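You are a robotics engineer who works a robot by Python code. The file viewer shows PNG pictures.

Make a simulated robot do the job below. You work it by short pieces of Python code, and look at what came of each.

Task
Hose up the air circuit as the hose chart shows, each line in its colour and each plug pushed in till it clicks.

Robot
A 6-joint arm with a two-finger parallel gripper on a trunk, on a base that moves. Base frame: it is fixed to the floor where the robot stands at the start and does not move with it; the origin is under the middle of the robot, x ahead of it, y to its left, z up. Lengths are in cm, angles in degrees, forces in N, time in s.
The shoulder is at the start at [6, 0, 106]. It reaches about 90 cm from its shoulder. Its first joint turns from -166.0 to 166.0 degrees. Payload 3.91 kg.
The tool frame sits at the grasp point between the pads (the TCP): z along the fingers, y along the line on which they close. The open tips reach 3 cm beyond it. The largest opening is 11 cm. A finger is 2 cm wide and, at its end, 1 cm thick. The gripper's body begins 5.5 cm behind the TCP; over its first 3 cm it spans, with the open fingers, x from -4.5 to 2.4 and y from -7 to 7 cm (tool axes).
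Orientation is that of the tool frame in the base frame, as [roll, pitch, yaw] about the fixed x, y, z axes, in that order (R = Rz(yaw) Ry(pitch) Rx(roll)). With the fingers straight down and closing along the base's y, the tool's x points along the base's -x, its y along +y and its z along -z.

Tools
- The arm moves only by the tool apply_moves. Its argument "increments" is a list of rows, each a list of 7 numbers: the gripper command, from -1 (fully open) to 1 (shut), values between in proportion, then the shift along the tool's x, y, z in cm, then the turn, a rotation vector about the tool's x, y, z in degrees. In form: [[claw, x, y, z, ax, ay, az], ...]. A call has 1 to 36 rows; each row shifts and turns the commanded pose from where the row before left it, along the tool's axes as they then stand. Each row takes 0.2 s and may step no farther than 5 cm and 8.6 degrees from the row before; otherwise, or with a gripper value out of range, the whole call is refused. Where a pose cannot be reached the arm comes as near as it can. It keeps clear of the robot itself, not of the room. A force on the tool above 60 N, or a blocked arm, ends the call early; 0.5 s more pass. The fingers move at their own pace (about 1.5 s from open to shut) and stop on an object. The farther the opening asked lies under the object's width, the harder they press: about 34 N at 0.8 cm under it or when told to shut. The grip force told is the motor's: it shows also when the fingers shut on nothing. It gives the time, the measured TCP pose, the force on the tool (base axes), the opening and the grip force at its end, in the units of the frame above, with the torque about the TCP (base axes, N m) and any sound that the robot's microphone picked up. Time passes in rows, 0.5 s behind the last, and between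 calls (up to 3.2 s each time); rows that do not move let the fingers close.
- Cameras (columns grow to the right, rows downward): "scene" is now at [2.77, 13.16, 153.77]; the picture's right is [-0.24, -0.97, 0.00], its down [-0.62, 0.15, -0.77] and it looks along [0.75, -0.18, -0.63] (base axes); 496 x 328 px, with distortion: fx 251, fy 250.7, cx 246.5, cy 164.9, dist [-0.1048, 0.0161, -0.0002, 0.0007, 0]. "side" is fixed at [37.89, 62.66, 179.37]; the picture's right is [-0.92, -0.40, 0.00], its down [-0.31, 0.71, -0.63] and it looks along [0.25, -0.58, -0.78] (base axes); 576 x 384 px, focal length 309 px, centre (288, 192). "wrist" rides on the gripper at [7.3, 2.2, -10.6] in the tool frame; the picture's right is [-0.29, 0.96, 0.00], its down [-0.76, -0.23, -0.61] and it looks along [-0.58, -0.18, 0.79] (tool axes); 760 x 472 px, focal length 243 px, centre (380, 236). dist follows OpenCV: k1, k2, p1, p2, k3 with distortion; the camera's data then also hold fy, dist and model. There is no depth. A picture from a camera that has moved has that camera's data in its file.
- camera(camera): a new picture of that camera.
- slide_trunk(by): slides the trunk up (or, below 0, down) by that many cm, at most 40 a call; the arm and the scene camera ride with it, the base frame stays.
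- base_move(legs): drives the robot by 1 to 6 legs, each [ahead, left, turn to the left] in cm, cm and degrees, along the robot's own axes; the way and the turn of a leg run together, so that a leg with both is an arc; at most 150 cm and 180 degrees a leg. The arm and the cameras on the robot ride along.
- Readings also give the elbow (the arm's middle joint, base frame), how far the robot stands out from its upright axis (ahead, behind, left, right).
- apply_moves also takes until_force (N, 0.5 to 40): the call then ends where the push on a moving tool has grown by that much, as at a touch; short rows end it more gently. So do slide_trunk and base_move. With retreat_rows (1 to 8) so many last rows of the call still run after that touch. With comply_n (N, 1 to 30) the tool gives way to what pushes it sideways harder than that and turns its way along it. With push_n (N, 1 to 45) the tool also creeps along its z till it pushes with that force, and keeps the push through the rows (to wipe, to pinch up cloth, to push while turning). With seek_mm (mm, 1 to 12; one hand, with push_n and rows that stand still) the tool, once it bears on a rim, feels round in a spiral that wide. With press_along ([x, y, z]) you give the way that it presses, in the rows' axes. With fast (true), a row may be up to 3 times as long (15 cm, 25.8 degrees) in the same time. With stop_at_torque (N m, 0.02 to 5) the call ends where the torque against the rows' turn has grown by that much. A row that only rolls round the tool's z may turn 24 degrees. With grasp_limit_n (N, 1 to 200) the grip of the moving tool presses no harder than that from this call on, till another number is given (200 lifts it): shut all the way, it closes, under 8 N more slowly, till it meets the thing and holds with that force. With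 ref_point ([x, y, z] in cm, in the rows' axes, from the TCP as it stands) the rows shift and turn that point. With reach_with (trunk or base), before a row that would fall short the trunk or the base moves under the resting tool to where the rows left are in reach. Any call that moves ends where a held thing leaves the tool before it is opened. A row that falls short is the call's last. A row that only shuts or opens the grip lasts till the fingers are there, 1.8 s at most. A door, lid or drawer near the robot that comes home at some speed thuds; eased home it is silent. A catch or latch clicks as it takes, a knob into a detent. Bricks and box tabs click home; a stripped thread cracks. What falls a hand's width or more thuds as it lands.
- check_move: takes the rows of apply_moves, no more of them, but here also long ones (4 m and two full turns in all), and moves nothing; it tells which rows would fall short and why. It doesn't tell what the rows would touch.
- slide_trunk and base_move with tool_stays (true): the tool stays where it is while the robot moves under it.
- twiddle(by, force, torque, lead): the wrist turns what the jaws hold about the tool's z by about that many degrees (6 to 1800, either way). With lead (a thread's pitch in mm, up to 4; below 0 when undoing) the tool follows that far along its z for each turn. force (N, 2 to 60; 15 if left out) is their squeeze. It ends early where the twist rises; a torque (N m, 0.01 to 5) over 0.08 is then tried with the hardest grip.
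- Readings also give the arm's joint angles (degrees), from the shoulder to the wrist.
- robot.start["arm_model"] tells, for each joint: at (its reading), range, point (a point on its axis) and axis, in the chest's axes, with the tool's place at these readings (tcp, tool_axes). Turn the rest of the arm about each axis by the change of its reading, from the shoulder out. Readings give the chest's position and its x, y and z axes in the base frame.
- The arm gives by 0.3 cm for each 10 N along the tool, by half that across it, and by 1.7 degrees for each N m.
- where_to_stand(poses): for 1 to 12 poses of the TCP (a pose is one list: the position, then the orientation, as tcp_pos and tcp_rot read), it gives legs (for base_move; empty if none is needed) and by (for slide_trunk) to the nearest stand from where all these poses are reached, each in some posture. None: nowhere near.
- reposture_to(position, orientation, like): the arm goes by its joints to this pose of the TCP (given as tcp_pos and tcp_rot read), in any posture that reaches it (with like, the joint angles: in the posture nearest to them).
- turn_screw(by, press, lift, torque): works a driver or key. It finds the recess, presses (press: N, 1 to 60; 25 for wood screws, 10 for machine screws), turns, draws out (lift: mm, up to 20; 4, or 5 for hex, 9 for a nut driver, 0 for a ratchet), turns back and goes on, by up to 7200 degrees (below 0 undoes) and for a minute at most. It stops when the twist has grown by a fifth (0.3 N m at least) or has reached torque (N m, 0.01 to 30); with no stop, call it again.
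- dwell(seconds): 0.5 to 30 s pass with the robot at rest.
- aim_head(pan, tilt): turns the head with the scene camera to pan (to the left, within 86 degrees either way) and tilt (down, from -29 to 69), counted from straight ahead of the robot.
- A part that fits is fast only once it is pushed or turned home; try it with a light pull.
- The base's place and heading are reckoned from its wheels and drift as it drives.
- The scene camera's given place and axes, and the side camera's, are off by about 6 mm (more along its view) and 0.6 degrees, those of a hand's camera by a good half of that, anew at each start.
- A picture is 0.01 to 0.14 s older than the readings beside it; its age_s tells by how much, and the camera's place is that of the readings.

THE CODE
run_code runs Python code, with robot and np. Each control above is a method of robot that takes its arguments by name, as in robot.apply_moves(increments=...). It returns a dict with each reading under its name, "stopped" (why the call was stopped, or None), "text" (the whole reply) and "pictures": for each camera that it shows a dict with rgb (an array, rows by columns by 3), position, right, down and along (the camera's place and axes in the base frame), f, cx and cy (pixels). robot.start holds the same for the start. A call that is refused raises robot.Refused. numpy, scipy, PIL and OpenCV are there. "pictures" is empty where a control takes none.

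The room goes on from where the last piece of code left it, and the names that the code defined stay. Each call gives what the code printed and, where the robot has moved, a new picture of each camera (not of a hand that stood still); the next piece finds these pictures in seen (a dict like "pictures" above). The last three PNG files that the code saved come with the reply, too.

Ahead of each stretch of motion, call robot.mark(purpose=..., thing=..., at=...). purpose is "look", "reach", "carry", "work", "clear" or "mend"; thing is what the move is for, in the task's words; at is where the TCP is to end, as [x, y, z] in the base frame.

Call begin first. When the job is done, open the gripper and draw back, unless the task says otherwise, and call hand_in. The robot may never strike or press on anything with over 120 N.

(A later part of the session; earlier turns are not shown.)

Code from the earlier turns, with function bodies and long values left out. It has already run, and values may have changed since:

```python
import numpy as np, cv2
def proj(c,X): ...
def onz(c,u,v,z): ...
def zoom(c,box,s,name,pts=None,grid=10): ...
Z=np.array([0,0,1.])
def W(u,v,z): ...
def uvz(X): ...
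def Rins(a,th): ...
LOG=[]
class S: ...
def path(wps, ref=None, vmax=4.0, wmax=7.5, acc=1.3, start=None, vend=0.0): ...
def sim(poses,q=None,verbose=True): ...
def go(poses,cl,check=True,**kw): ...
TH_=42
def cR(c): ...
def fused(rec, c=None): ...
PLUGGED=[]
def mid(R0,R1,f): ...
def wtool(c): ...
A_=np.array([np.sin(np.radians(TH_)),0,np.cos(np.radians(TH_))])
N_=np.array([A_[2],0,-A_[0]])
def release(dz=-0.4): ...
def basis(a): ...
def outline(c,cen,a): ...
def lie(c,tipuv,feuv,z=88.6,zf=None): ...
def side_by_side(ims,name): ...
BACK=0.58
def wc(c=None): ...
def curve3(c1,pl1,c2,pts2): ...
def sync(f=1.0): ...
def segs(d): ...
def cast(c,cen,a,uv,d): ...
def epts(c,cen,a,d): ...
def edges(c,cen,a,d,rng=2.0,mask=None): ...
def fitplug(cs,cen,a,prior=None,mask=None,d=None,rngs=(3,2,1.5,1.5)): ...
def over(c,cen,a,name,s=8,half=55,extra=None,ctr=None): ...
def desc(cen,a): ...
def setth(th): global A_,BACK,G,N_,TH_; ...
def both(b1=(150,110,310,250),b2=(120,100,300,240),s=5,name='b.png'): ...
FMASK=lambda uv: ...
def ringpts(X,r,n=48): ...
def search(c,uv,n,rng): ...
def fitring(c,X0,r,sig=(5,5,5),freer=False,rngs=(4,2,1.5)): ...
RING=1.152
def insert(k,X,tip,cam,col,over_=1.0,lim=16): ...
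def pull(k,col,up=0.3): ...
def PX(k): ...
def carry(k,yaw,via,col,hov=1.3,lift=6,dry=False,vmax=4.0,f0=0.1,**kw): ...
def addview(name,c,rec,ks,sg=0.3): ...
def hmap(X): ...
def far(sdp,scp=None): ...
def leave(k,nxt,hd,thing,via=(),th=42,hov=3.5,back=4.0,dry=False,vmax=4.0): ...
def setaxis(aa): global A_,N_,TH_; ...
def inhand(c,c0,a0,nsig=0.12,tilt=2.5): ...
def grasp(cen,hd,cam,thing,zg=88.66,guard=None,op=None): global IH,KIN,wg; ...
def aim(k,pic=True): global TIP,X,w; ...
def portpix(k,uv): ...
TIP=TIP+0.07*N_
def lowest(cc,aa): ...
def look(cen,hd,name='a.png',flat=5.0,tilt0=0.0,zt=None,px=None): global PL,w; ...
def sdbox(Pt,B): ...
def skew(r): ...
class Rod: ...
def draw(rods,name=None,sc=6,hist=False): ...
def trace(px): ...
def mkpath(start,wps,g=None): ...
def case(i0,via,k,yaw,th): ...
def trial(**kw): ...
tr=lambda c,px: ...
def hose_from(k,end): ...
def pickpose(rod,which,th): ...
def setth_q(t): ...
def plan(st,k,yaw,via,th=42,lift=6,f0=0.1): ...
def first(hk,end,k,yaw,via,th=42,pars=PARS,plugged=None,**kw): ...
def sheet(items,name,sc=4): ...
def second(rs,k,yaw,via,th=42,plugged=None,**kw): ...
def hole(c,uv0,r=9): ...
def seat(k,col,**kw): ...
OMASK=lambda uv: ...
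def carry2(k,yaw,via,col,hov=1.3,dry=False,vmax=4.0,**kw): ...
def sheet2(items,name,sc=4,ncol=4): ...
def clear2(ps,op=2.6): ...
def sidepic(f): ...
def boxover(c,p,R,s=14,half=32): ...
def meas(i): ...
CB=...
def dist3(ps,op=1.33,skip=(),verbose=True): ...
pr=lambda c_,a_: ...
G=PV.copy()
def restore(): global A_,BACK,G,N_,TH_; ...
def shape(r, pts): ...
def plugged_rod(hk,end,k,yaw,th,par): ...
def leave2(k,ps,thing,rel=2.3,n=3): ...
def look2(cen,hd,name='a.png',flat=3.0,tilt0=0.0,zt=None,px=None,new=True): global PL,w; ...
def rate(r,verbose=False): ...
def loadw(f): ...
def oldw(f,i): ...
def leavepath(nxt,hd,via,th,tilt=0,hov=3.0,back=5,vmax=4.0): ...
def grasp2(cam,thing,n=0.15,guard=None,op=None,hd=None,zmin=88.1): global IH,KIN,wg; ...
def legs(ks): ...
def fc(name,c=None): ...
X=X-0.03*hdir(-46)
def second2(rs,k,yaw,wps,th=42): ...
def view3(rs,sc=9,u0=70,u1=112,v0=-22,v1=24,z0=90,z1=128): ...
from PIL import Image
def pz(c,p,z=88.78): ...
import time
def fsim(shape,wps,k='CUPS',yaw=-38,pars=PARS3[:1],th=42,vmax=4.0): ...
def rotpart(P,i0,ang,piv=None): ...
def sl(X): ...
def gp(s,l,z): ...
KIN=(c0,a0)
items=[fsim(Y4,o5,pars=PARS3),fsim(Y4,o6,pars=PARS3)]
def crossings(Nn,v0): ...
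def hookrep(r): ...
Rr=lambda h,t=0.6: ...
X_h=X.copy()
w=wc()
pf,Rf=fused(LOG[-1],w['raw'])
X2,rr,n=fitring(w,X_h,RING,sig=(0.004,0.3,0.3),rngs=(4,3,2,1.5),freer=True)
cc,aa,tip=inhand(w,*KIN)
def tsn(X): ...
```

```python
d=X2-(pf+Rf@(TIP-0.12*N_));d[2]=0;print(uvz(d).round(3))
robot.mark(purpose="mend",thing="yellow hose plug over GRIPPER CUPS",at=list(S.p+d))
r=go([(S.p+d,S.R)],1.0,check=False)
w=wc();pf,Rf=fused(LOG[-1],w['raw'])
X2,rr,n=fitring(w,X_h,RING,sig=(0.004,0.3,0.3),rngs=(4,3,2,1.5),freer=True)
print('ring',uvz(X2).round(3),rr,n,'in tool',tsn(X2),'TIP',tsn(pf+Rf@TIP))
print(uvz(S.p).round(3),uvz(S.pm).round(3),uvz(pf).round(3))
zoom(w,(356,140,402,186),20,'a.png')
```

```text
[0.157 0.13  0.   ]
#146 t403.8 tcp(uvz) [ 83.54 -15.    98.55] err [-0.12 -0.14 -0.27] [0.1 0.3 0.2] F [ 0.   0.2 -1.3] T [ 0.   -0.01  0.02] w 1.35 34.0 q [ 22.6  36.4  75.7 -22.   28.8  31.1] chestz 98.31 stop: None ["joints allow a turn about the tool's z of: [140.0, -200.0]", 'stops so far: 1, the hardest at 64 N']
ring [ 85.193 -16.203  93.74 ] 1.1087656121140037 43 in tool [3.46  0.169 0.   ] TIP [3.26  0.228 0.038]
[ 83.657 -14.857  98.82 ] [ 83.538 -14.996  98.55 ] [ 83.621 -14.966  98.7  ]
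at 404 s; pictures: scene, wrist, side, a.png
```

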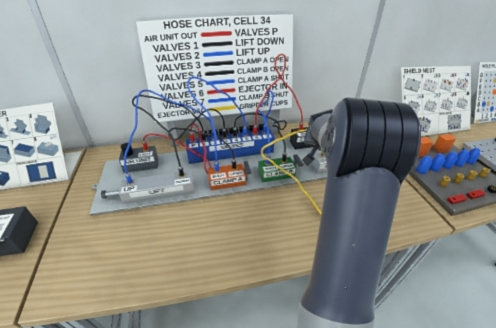

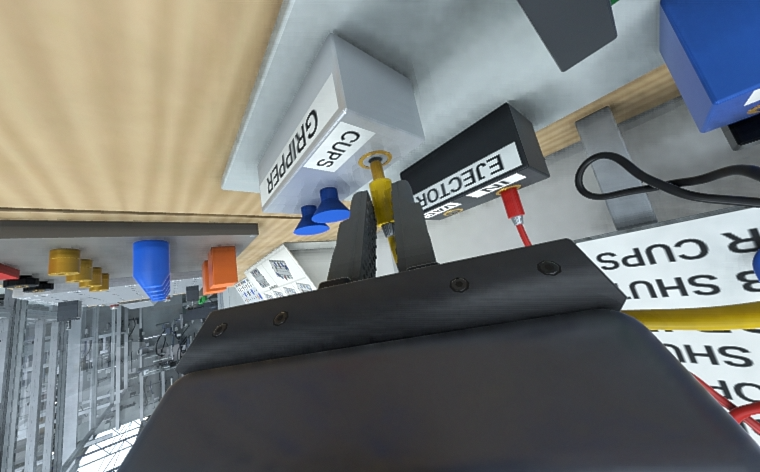

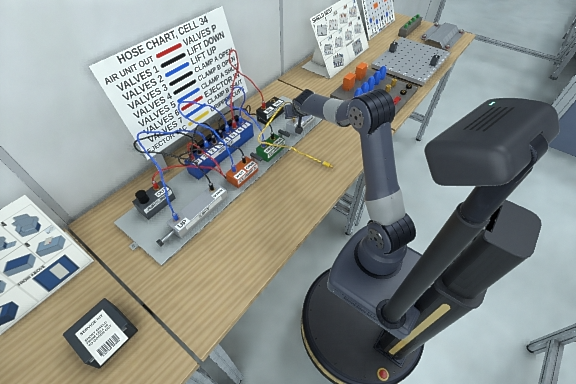

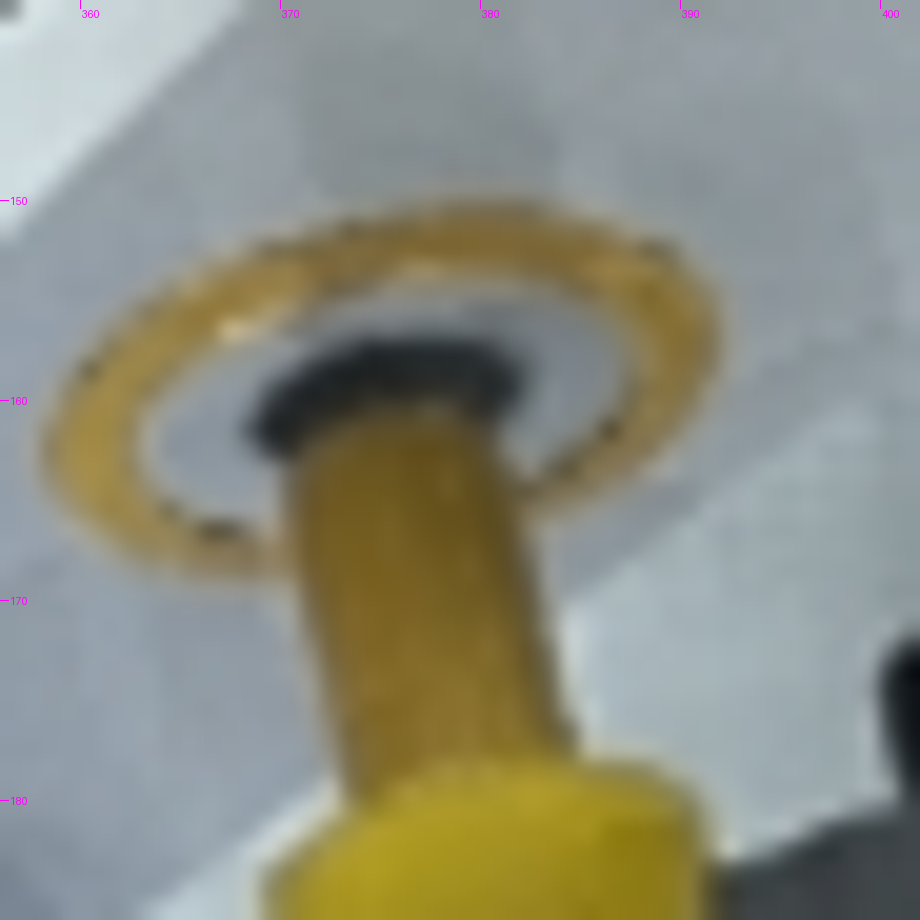

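```python
h=0.22;k='CUPS'
S.seat=S.p-Z*(h+1.40);S.seatm=S.pm[2]-(h+1.40)+0.08
robot.mark(purpose="work",thing="yellow hose plug into GRIPPER CUPS",at=list(S.seat))
tot=h+1.40+0.72;n1=9;p0=S.p.copy();R_=S.R.copy()
r=go([(p0-Z*tot*(i+1)/n1,R_) for i in range(n1)],1.0,until_force=16)
print('short of seat by',round(S.pm[2]-S.seatm,2))
if 'snap' in r['text']:
    if r['stopped']:
        sync();S.seat=S.p+Z*0.08;pull(k,'yellow',up=0.42)
    else: pull(k,'yellow',up=0.35)
    PLUGGED.append(k)
c=wc();zoom(c,(330,130,430,250),5,'a.png')
```

```text
sim n 9 ok True min [ 22.  36.  76. -25.  26.  31.] max [ 23.  38.  77. -22.  29.  35.] step [0. 0. 0. 1. 1. 1.] end [ 22.  38.  77. -25.  26.  35.]
#147 t405.9 tcp(uvz) [ 83.57 -14.98  97.  ] err [-0.08 -0.12  0.52] [-0.5 -0.4  0.2] F [-0.7 -0.1 12.2] T [-0.17 -0.23  0.01] w 1.35 34.2 q [ 22.6  37.7  77.3 -25.2  25.3  34.4] chestz 98.4 stop: None ["joints allow a turn about the tool's z of: [140.0, -200.0]", 'heard: snap', 'stops so far: 1, the hardest at 64 N']
short of seat by -0.01
#148 t406.8 tcp(uvz) [ 83.62 -15.01  97.04] err [-0.03 -0.15 -0.51] [0.2 0.4 0.1] F [ 4.1 -2.  -5.7] T [-0.03 -0.14  0.01] w 1.35 34.2 q [ 22.7  37.5  76.8 -23.6  26.5  32.8] chestz 98.23 stop: None ["joints allow a turn about the tool's z of: [140.0, -200.0]", 'stops so far: 1, the hardest at 64 N']
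rose by 0.04
at 407 s; pictures: scene, wrist, side, a.png
```

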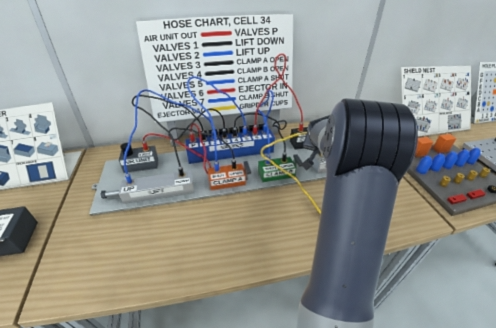

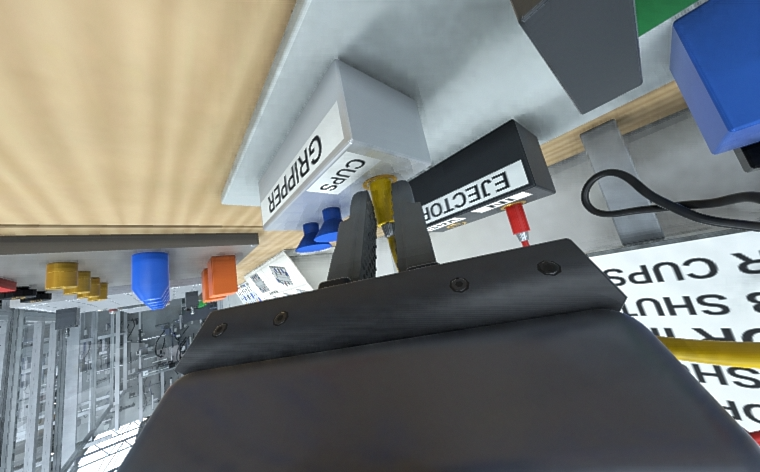

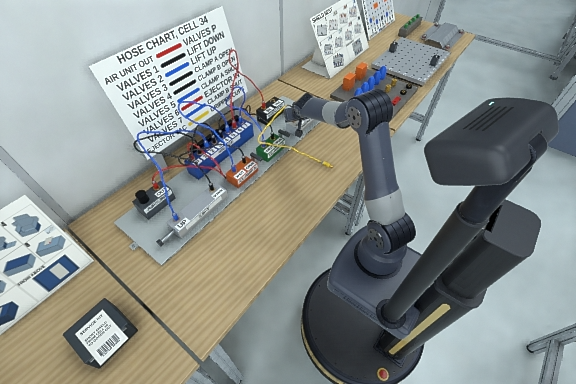

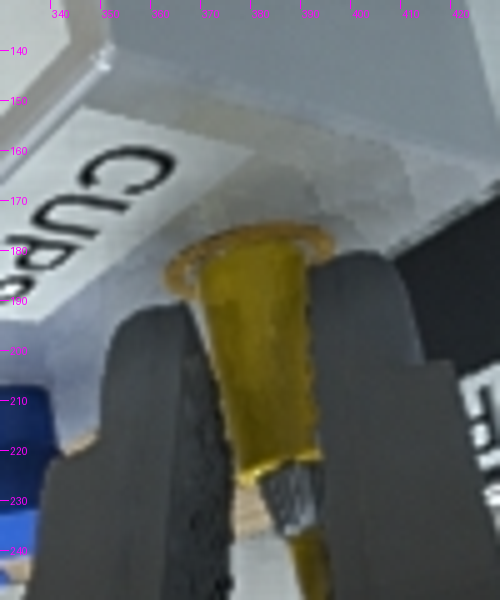

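```python
s_=fc('side');c_=fc('scene')
zoom(s_,(250,95,345,180),11,'a.png');zoom(c_,(250,120,335,225),9,'b.png');zoom(s_,(305,150,340,176),28,'c.png')
```

```text
at 407 s; pictures: a.png, b.png, c.png
```

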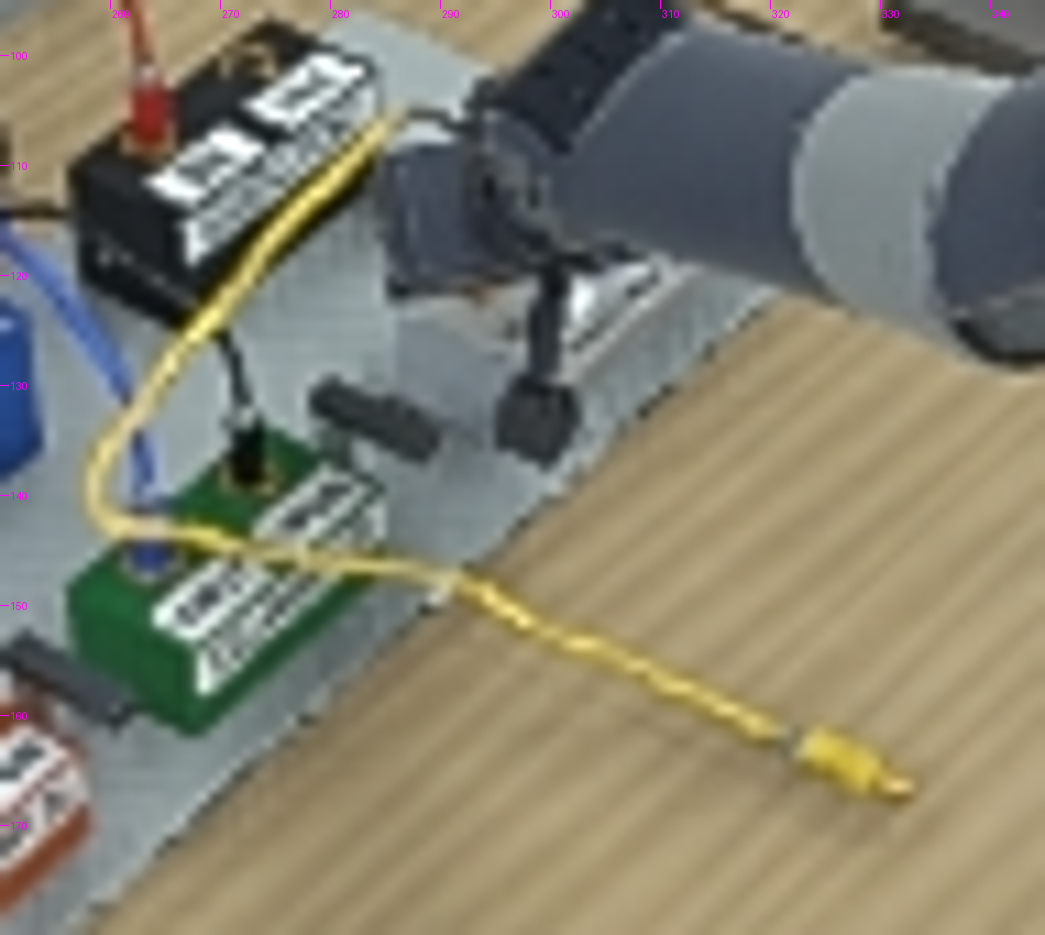

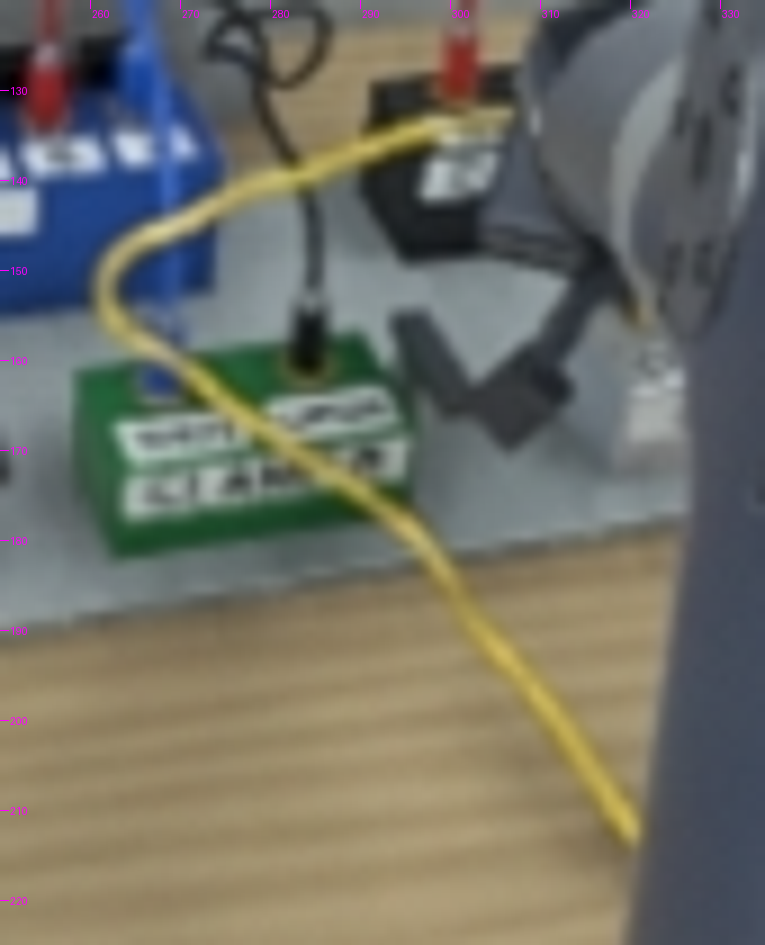

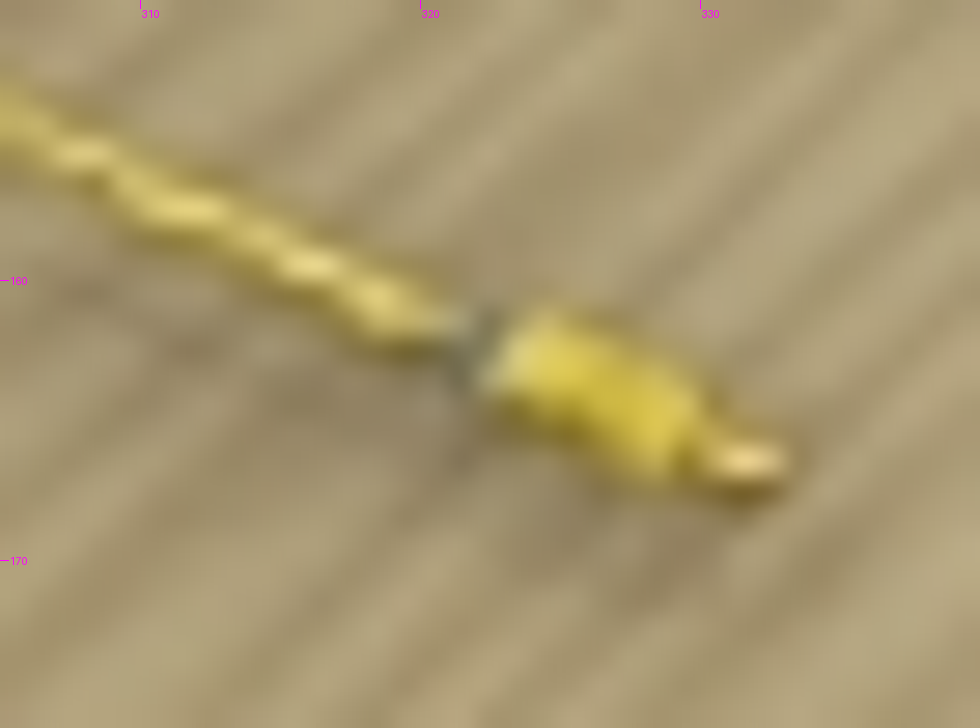

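```python
pl1=[(287,104.8),(283,108),(276,114.5),(271,121),(265,127),(260.5,134),(258,138.5),(258.7,142),(262,142.5),(268,143.5),(275,145.3),(284,146.3),(291,147.5),(298,151.5),(307,155),(314,158.5),(320.5,161.5)]
pts2=[(305,132.5),(297,134),(288,137),(277,140),(268,144.5),(262.5,148),(261,152),(263,156),(268,159.5),(276,165.5),(285,171.5),(295,178),(301,187),(310,198),(315,205),(320,212)]
H3=curve3(s_,pl1,c_,pts2)
for z in(88.8,89.1): print(pz(s_,(326.3,164.1),z).round(2),pz(s_,(332.7,166.9),z-0.4*(z>89)).round(2),pz(s_,(321,161.7),z+0.4*(z>89)).round(2))
print(uvz(onz(s_,272.5,100.3,95.0)).round(2),uvz(onz(s_,263,107.3,95.0)).round(2))
```

```text
(305, 132.5) [ 85.77  -8.2  103.61] [0.01, 0.01] [280. 110.]
(297, 134) [ 85.88  -5.51 103.26] [0.05, 0.05] [276. 115.]
(288, 137) [ 85.32  -2.31 102.96] [0.01, 0.01] [272. 120.]
(277, 140) [ 85.12   1.33 102.52] [0.03, 0.03] [266. 126.]
(268, 144.5) [ 85.17   4.16 101.22] [0.03, 0.03] [262. 132.]
(262.5, 148) [ 85.14   5.91 100.15] [0.02, 0.02] [259. 137.]
(261, 152) [85.24  6.32 98.55] [0.01, 0.01] [258. 141.]
(263, 156) [82.85  6.34 98.75] [0.01, 0.01] [263. 143.]
(268, 159.5) [81.57  5.08 98.13] [0.0, 0.0] [268. 143.]
(276, 165.5) [80.65  2.61 96.02] [0.0, 0.0] [274. 145.]
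(285, 171.5) [78.25  0.39 95.14] [0.01, 0.01] [282. 146.]
(295, 178) [76.75 -2.61 93.12] [0.01, 0.01] [290. 147.]
(301, 187) [73.39 -3.39 92.21] [0.01, 0.01] [298. 151.]
(310, 198) [69.14 -4.64 91.41] [0.01, 0.01] [308. 156.]
(315, 205) [66.88 -5.4  90.58] [0.0, 0.0] [314. 158.]
(320, 212) [64.48 -5.99 90.06] [0.01, 0.01] [320. 161.]
[62.07 -7.31 88.8 ] [59.21 -7.55 88.8 ] [64.51 -7.14 88.8 ]
[61.94 -7.05 89.1 ] [59.25 -7.64 88.7 ] [64.18 -6.54 89.5 ]
[100.61 -20.87  95.  ] [100.68 -14.28  95.  ]
at 407 s; pictures: none, as the robot has not moved
```

```python
SAVE=(TH_,G.copy(),A_.copy(),N_.copy(),BACK)
print('CB',CB.min(0),CB.max(0))
setth_q(42)
for yaw in(-50,-40,-30,-20,-10,0,10):
    Ri=Rins(yaw,42);p=PX('VAC')+Z*1.9-Ri@G
    print(yaw,dist3([(p,Ri)],2.3,verbose=False),'cam',uvz(p+Ri@np.array([7.3,2.2,-10.6])).round(1))
base=items[1][1:3]
t0=time.time()
res=[]
for yaw,wps in[(-30,[((69,-14,104),0.45,-20),((80,-24,111),0.85,-20),((93,-24,108),1,-25)]),
               (-30,[((69,-8,104),0.45,-30),((80,-9,112),0.85,-30),((93,-15,108),1,-30)]),
               (-15,[((69,-14,104),0.45,-10),((80,-24,111),0.85,-10),((93,-24,108),1,-12)])]:
    res.append(second2(base,'VAC',yaw,wps))
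restore()
side_by_side([view3(r,sc=9,u0=72,u1=112,v0=-38,v1=14) for r in res],'a.png');print(time.time()-t0)
```

```text
CB [  5.3759519   -0.20819935 -13.89477286] [10.7922277   5.08329854 -9.4511753 ]
-50 [(2.58, 0, 30), (0.44, 0, 16), (5.58, 0, 26)] cam [ 92.8  -8.2 101.4]
-40 [(3.13, 0, 30), (0.44, 0, 16), (5.05, 0, 9)] cam [ 90.8  -9.7 101.4]
-30 [(3.75, 0, 30), (0.44, 0, 16), (3.83, 0, 34)] cam [ 89.  -11.6 101.4]
-20 [(4.55, 0, 30), (0.44, 0, 16), (2.15, 0, 34)] cam [ 87.5 -13.8 101.4]
-10 [(5.39, 0, 30), (0.44, 0, 16), (2.16, 0, 34)] cam [ 86.5 -16.1 101.4]
0 [(6.11, 0, 30), (0.44, 0, 16), (2.48, 0, 11)] cam [ 85.9 -18.7 101.4]
10 [(6.67, 0, 16), (0.44, 0, 16), (2.48, 0, 11)] cam [ 85.7 -21.2 101.4]
VAC -30 fmax [0.7, 0.6] apex [[99.0, 0.0, 112.0], [95.0, -1.0, 116.0]]
VAC -30 fmax [1.0, 0.6] apex [[99.0, 0.0, 112.0], [99.0, 0.0, 113.0]]
VAC -15 fmax [0.8, 0.4] apex [[98.0, -0.0, 114.0], [95.0, -5.0, 119.0]]
32.78438067436218
at 407 s; pictures: a.png
```

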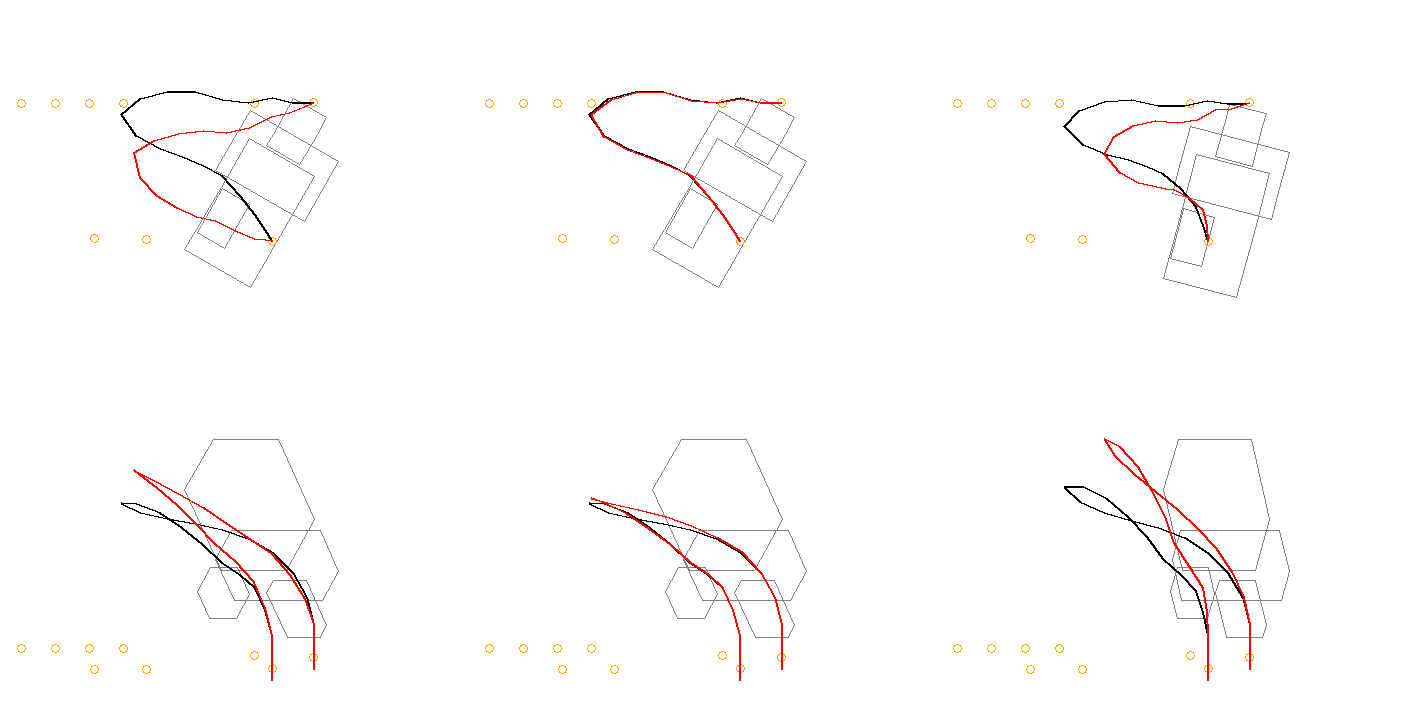

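```python
restore()
nx=W(61.9,-7.0,89.15)
ps=leavepath(nx,-167,[(W(75,-11,103),0.25),(W(66,-8,99),0.85)],42,tilt=13,hov=3.2,back=5)
for p,R in ps: print(uvz(p+R@G).round(1),'cam',uvz(p+R@np.array([7.3,2.2,-10.6])).round(1),'wrist',uvz(p-R[:,2]*20).round(1))
```

```text
G [-0.62  0.    2.58] BACK 0.57
body/fingers/cam (dist,pose,box) [(7.79, 14, 9), (3.73, 14, 0), (10.27, 0, 9)]
sim n 17 ok True min [ 19.  22.  67. -24.  26. -29.] max [23. 39. 83. -8. 99. 34.] step [ 1.  5.  4.  7.  9. 11.] end [ 19.  39.  75. -18.  96. -29.]
every row is in reach
[ 85.  -15.9  96.4] cam [ 74.8  -5.1 100.8] wrist [ 72.7  -6.2 112.6]
[ 84. -15.  98.] cam [ 73.7  -4.2 102.4] wrist [ 71.7  -5.4 114.3]
[ 81.8 -13.6 100.1] cam [ 71.5  -2.9 104.6] wrist [ 69.6  -4.1 116.5]
[ 79.  -12.4 101.7] cam [ 68.7  -2.4 107.5] wrist [ 68.   -3.9 119.5]
[ 76.9 -11.7 102.6] cam [ 66.7  -2.4 109.8] wrist [ 67.5  -4.2 121.7]
[ 75.1 -11.1 103. ] cam [ 65.3  -2.6 111.5] wrist [ 67.4  -4.6 123.2]
[ 73.6 -10.5 102.9] cam [ 64.2  -2.8 112.7] wrist [ 67.8  -5.  124.1]
[ 72.3 -10.  102.7] cam [ 63.6  -3.2 113.6] wrist [ 68.5  -5.3 124.5]
[ 71.2  -9.7 102.4] cam [ 63.4  -3.6 114.4] wrist [ 69.5  -5.6 124.6]
[ 70.1  -9.3 101.9] cam [ 63.3  -4.  114.8] wrist [ 70.7  -5.9 124.2]
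[ 69.1  -9.  101.3] cam [ 63.5  -4.4 115. ] wrist [ 72.   -6.  123.5]
[ 68.   -8.7 100.5] cam [ 63.7  -4.6 114.9] wrist [ 73.1  -5.9 122.3]
[66.7 -8.2 99.5] cam [ 63.8  -4.8 114.4] wrist [ 74.   -5.7 120.8]
[65.2 -7.7 98. ] cam [ 63.7  -4.8 113.1] wrist [ 74.6  -5.2 118.3]
[63.7 -7.3 95. ] cam [ 63.3  -4.7 110.3] wrist [ 74.6  -4.6 114.6]
[62.8 -7.  93.1] cam [ 63.1  -4.5 108.4] wrist [ 74.6  -4.2 112.2]
[62.5 -6.9 92.4] cam [ 63.   -4.5 107.7] wrist [ 74.6  -4.1 111.2]
at 407 s; pictures: scene, wrist, side
```

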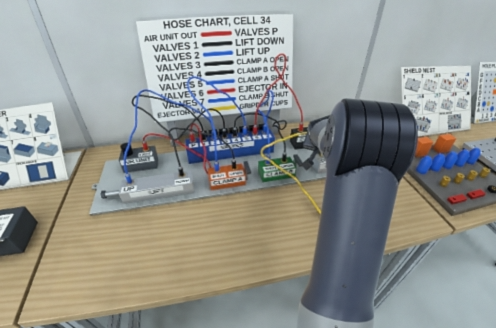

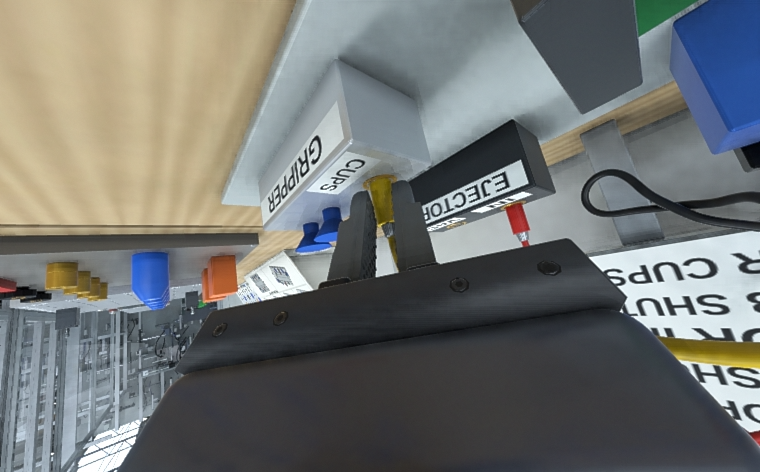

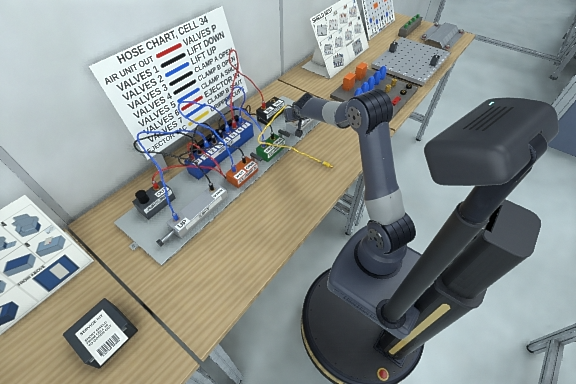

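```python
r=leave2('CUPS',ps,'second yellow hose plug',rel=2.4)
w=wc();zoom(w,(300,100,470,270),5,'a.png');both((230,70,380,200),(220,90,380,240))
```

```text
#149 t407.8 tcp(uvz) [ 83.57 -14.91  97.04] err [-0.09 -0.05 -0.16] [ 0.1  0.4 -0.3] F [-0.5  0.3  0.5] T [ 0.   -0.02  0.01] w 2.45 0.1 q [ 22.5  37.6  76.6 -24.2  27.   33.9] chestz 98.26 stop: None ["joints allow a turn about the tool's z of: [140.0, -200.0]", 'stops so far: 1, the hardest at 64 N']
sim n 17 ok True min [ 19.  22.  67. -24.  27. -29.] max [23. 40. 83. -8. 99. 34.] step [ 1.  5.  4.  7.  9. 11.] end [ 19.  40.  75. -18.  96. -29.]
#150 t411.7 tcp(uvz) [63.36 -6.64 94.65] err [-0.04  0.02 -0.17] [-0.1  0.4 -0.3] F [-0.4 -0.1 -0.2] T [0.   0.   0.03] w 2.6 0.1 q [ 19.1  39.9  74.5 -17.6  96.4 -28.7] chestz 98.26 stop: None ["joints allow a turn about the tool's z of: [200.0, -140.0]", 'stops so far: 1, the hardest at 64 N']
at 412 s; pictures: scene, wrist, side, a.png, b.png
```

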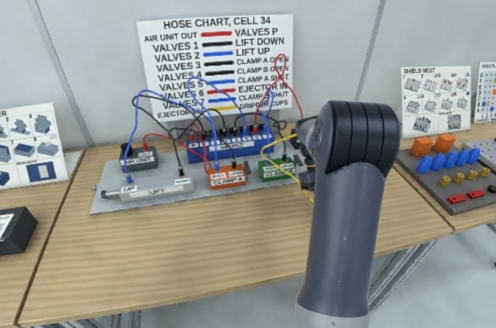

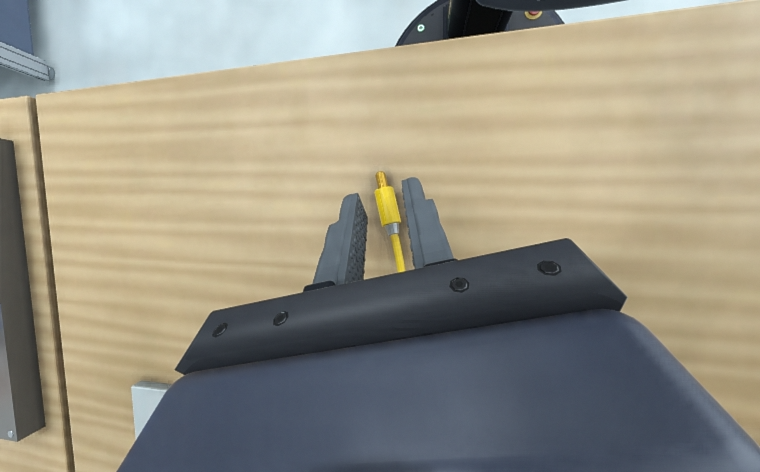

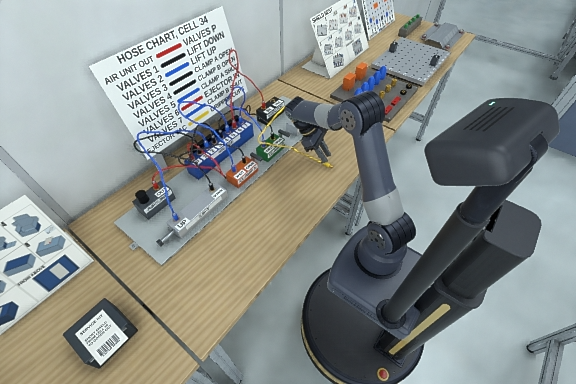

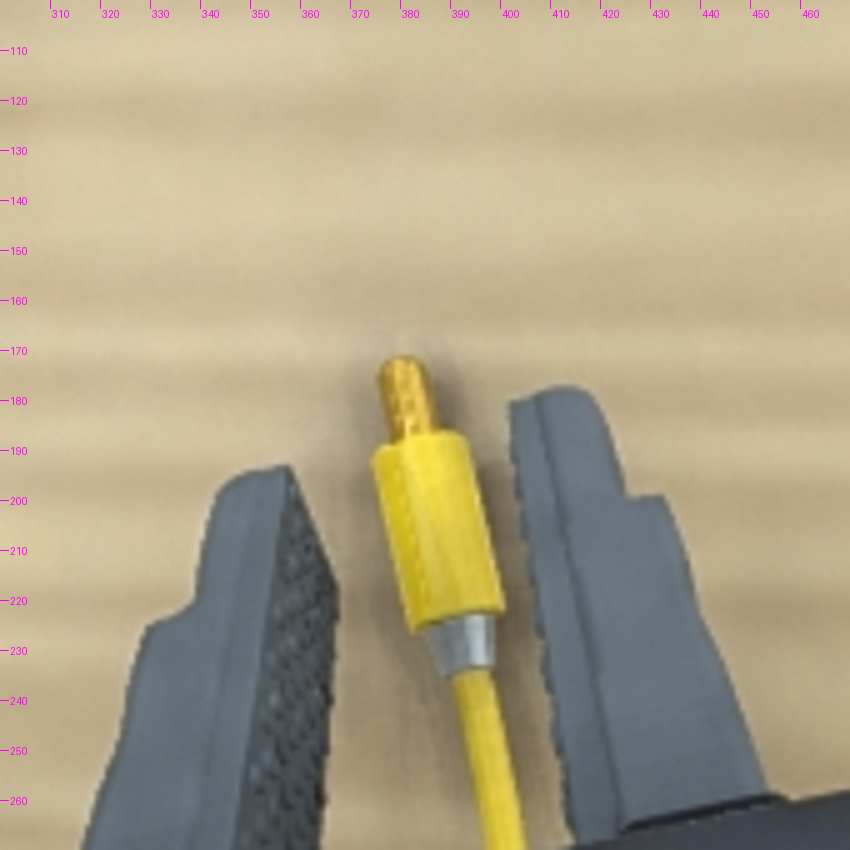

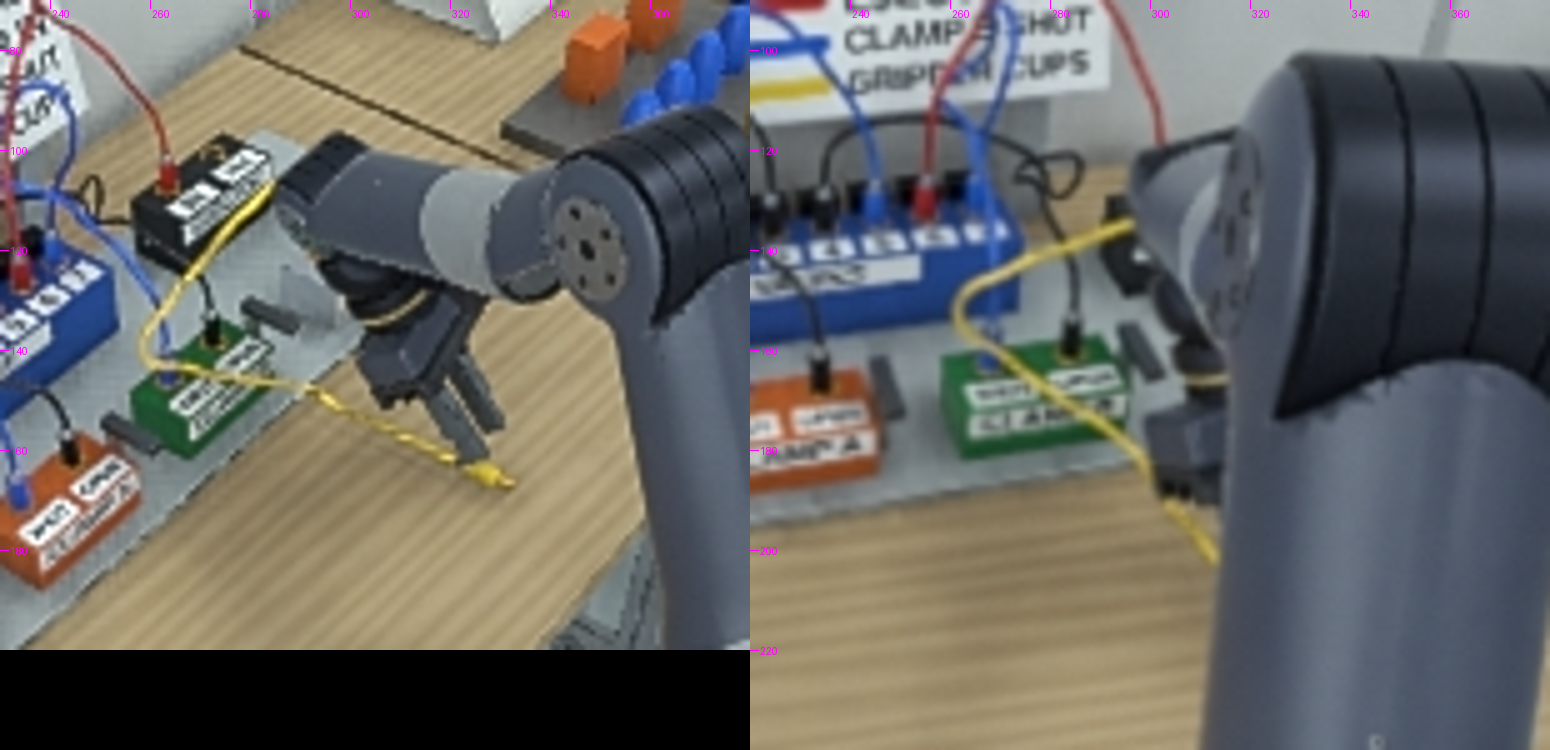

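```python
cc,hh=look2(W(61.9,-7.0,89.15),-167,flat=4.0,tilt0=14,px=((379.6,171.2),(393.6,234.5)),new=False)
# hose slope behind the plug from the two views
s_=fc('side')
H=curve3(s_,[(298,151.5),(307,155),(314,158.5),(320.5,161.5),(326.3,164.1),(332.7,166.9)],w,[(380.2,175),(387.5,206),(393.6,234.5),(400.5,266)])
```

```text
centre [61.97 -7.24 89.  ] heading -165.9 tilt(tip down) 9.4 rms 0.48 n 79
(380.2, 175) [59.47 -7.84 88.44] [0.01, 0.01] [332. 167.]
(387.5, 206) [61.93 -7.24 88.89] [0.0, 0.0] [327. 164.]
(393.6, 234.5) [64.1  -6.77 89.24] [0.0, 0.0] [321. 162.]
(400.5, 266) [66.42 -6.24 89.66] [0.0, 0.0] [316. 159.]
at 412 s; pictures: a.png
```

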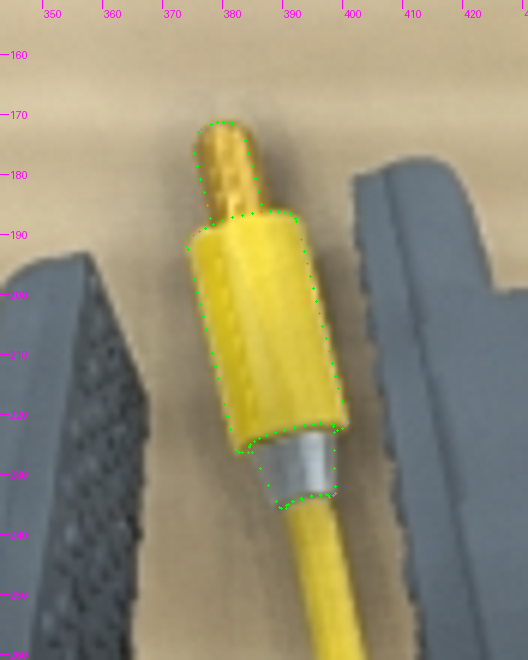

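```python
r=grasp2(w,'second yellow hose plug',n=0.12)
```

```text
body/fingers/cam (dist,pose,box) [(5.38, 0, 9), (0.35, 0, 0), (15.48, 0, 0)]
sim n 6 ok True min [ 18.  40.  74. -19.  95. -29.] max [ 19.  44.  75. -18.  97. -28.] step [0. 2. 1. 1. 1. 1.] end [ 18.  44.  75. -19.  95. -28.]
#151 t413.8 tcp(uvz) [63.53 -6.85 91.5 ] err [-0.08 -0.02  0.06] [-0.1  0.3  0.1] F [ 0.3 -0.9  0.9] T [-0.05  0.02  0.01] w 1.28 34.1 q [ 18.3  44.3  74.7 -19.6  94.8 -28. ] chestz 98.26 stop: None ['mean force: [0.22, -0.22, 0.67]', "joints allow a turn about the tool's z of: [200.0, -140.0]", 'stops so far: 1, the hardest at 64 N']
G [62.44 -7.16 89.03]
by kinematics: s 0.47 n 0.04 angle 41.9
in hand: centre s 0.45 n 0.05 | tip s 3.20 n 0.05 y -0.09 | angle 42.0 yaw -1.5 rms 0.39
at 414 s; pictures: scene, wrist, side, a.png
```

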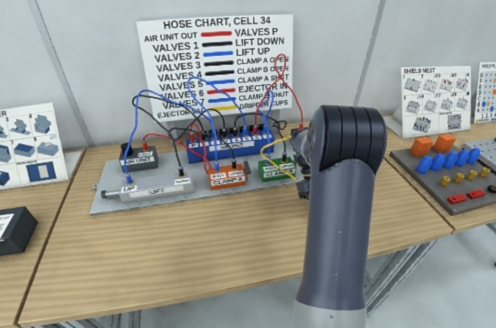

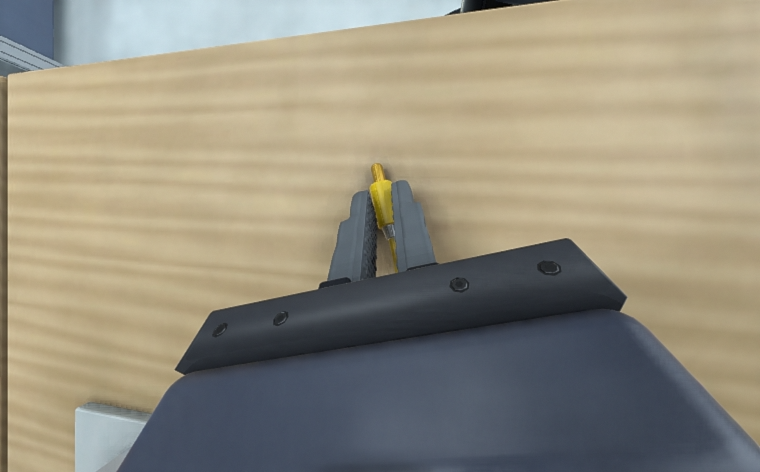

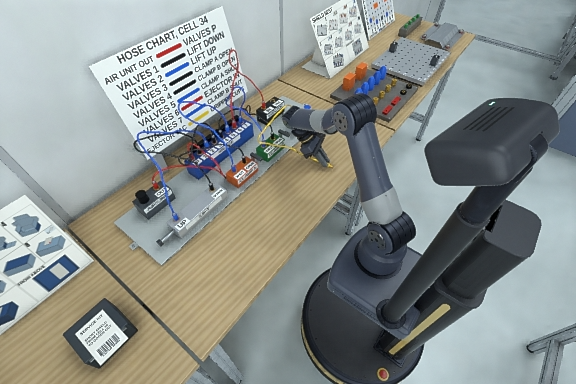

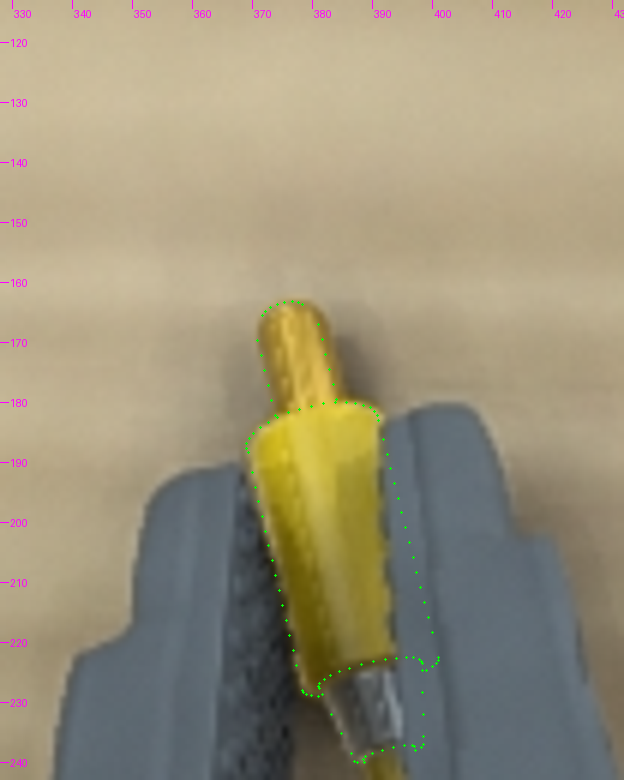

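```python
SAVE=(TH_,G.copy(),A_.copy(),N_.copy(),BACK)
res=[]
for yaw,wps in[(-25,[((66,-11,104),0.4,-15),((77,-19,110.5),0.9,-15),((91,-22,108),1,-22)]),
               (-25,[((66,-9,105),0.4,-15),((77,-14,112),0.9,-15),((92,-19,109),1,-22)])]:
    rs=second2(base,'VAC',yaw,wps);res.append(rs)
    for r in rs:
        n0=len(base[0].hist)
        print([ (min([(z,u) for u,z in crossings(h,-5.5)],default=None)) for h in r.hist[-40::2]])
restore()
side_by_side([view3(r,sc=9,u0=72,u1=112,v0=-38,v1=14) for r in res],'a.png')
```

```text
VAC -25 fmax [0.4, 0.9] apex [[98.0, 0.0, 113.0], [98.0, -0.0, 114.0]]
[(91.3, 67.5), (96.6, 68.0), (102.0, 74.7), (104.8, 84.4), (107.5, 83.5), None, (111.1, 96.3), (114.2, 76.8), (116.4, 83.0), (109.4, 92.8), (110.8, 101.0)]
[(91.5, 70.5), (96.9, 71.5), (102.5, 75.1), (105.5, 85.1), (107.2, 84.9), None, None, (112.2, 81.9), (117.7, 79.5), (118.5, 87.7), (114.0, 93.3), (111.1, 94.1)]
VAC -25 fmax [0.3, 1.6] apex [[98.0, 0.0, 113.0], [98.0, -0.0, 114.0]]
[(91.2, 67.5), (96.4, 67.9), (102.7, 72.3), (103.5, 84.5), (105.0, 84.7), (106.7, 83.5), (107.6, 82.6), (109.1, 79.0), (112.1, 81.9), (112.5, 88.5), (110.0, 100.9), (110.8, 101.0)]
[(91.5, 70.5), (97.1, 71.5), (103.4, 74.0), (104.3, 84.6), (105.5, 86.1), (106.1, 86.6), (110.7, 91.3), (109.1, 81.9), (113.1, 81.2), (114.8, 88.6), (114.1, 93.3), (111.1, 94.1)]
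at 414 s; pictures: a.png
```

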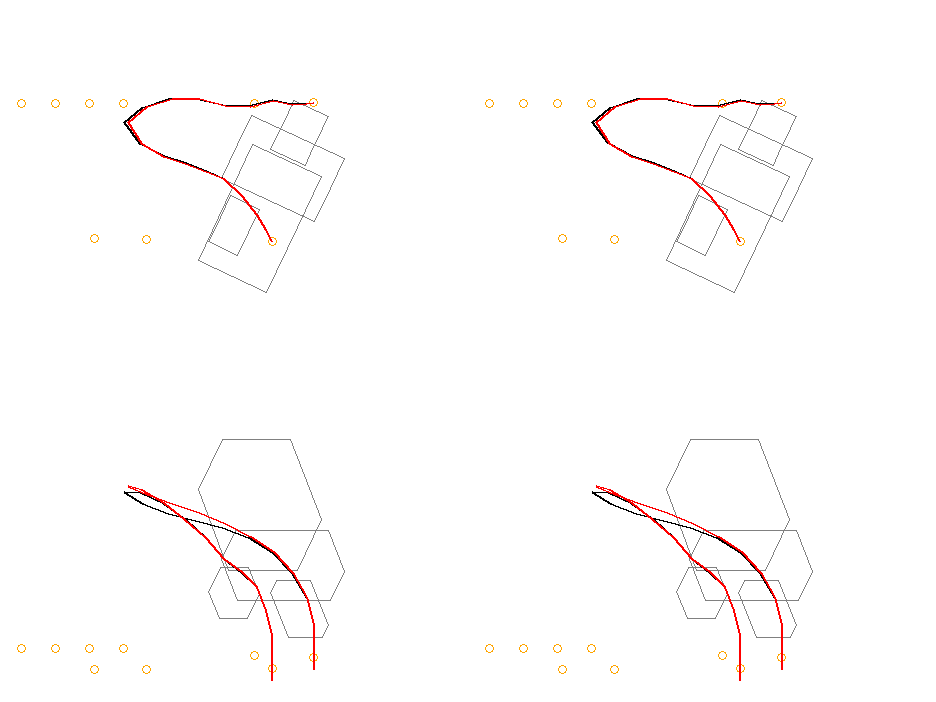

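```python
restore()
g0=S.p+S.R@G;Ri=Rins(-17,TH_)
wps=[(g0+Z*6,mid(S.R,Ri,0.1)),(W(66,-11,104),mid(S.R,Ri,0.42)),(W(73,-17,109),mid(S.R,Ri,0.8)),(W(80,-20.5,110.5),Ri)]
ps=path(wps,vmax=3.3);dist3(ps[2:]);ok,_=sim(ps);assert ok
robot.mark(purpose="carry",thing="yellow hose plug to EJECTOR VAC",at=list(ps[-1][0]))
r=go(ps,1.0)
w=wc();Image.fromarray(w['rgb']).resize((1520,944),Image.LANCZOS).save('a.png');both((210,40,360,170),(220,50,380,200))
```

```text
body/fingers/cam (dist,pose,box) [(9.99, 0, 9), (6.2, 0, 0), (21.1, 0, 9)]
sim n 15 ok True min [ 18.  21.  67. -20.  48. -28.] max [ 37.  44.  75.  18.  95. -27.] step [2. 5. 1. 4. 6. 0.] end [ 37.  26.  67.  18.  48. -27.]
sim n 15 ok True min [ 18.  21.  67. -20.  48. -28.] max [ 37.  44.  75.  18.  95. -27.] step [2. 5. 1. 4. 6. 0.] end [ 37.  26.  67.  18.  48. -27.]
#152 t417.2 tcp(uvz) [ 77.76 -19.95 111.7 ] err [-0.15 -0.09 -0.3 ] [0.1 0.2 0.2] F [-0.7 -0.1 -0.6] T [-0.    0.02  0.  ] w 1.28 33.8 q [ 37.   26.5  66.9  17.6  48.  -27.1] chestz 98.27 stop: None ["joints allow a turn about the tool's z of: [200.0, -140.0]", 'stops so far: 1, the hardest at 64 N']
at 417 s; pictures: scene, wrist, side, a.png, b.png
```

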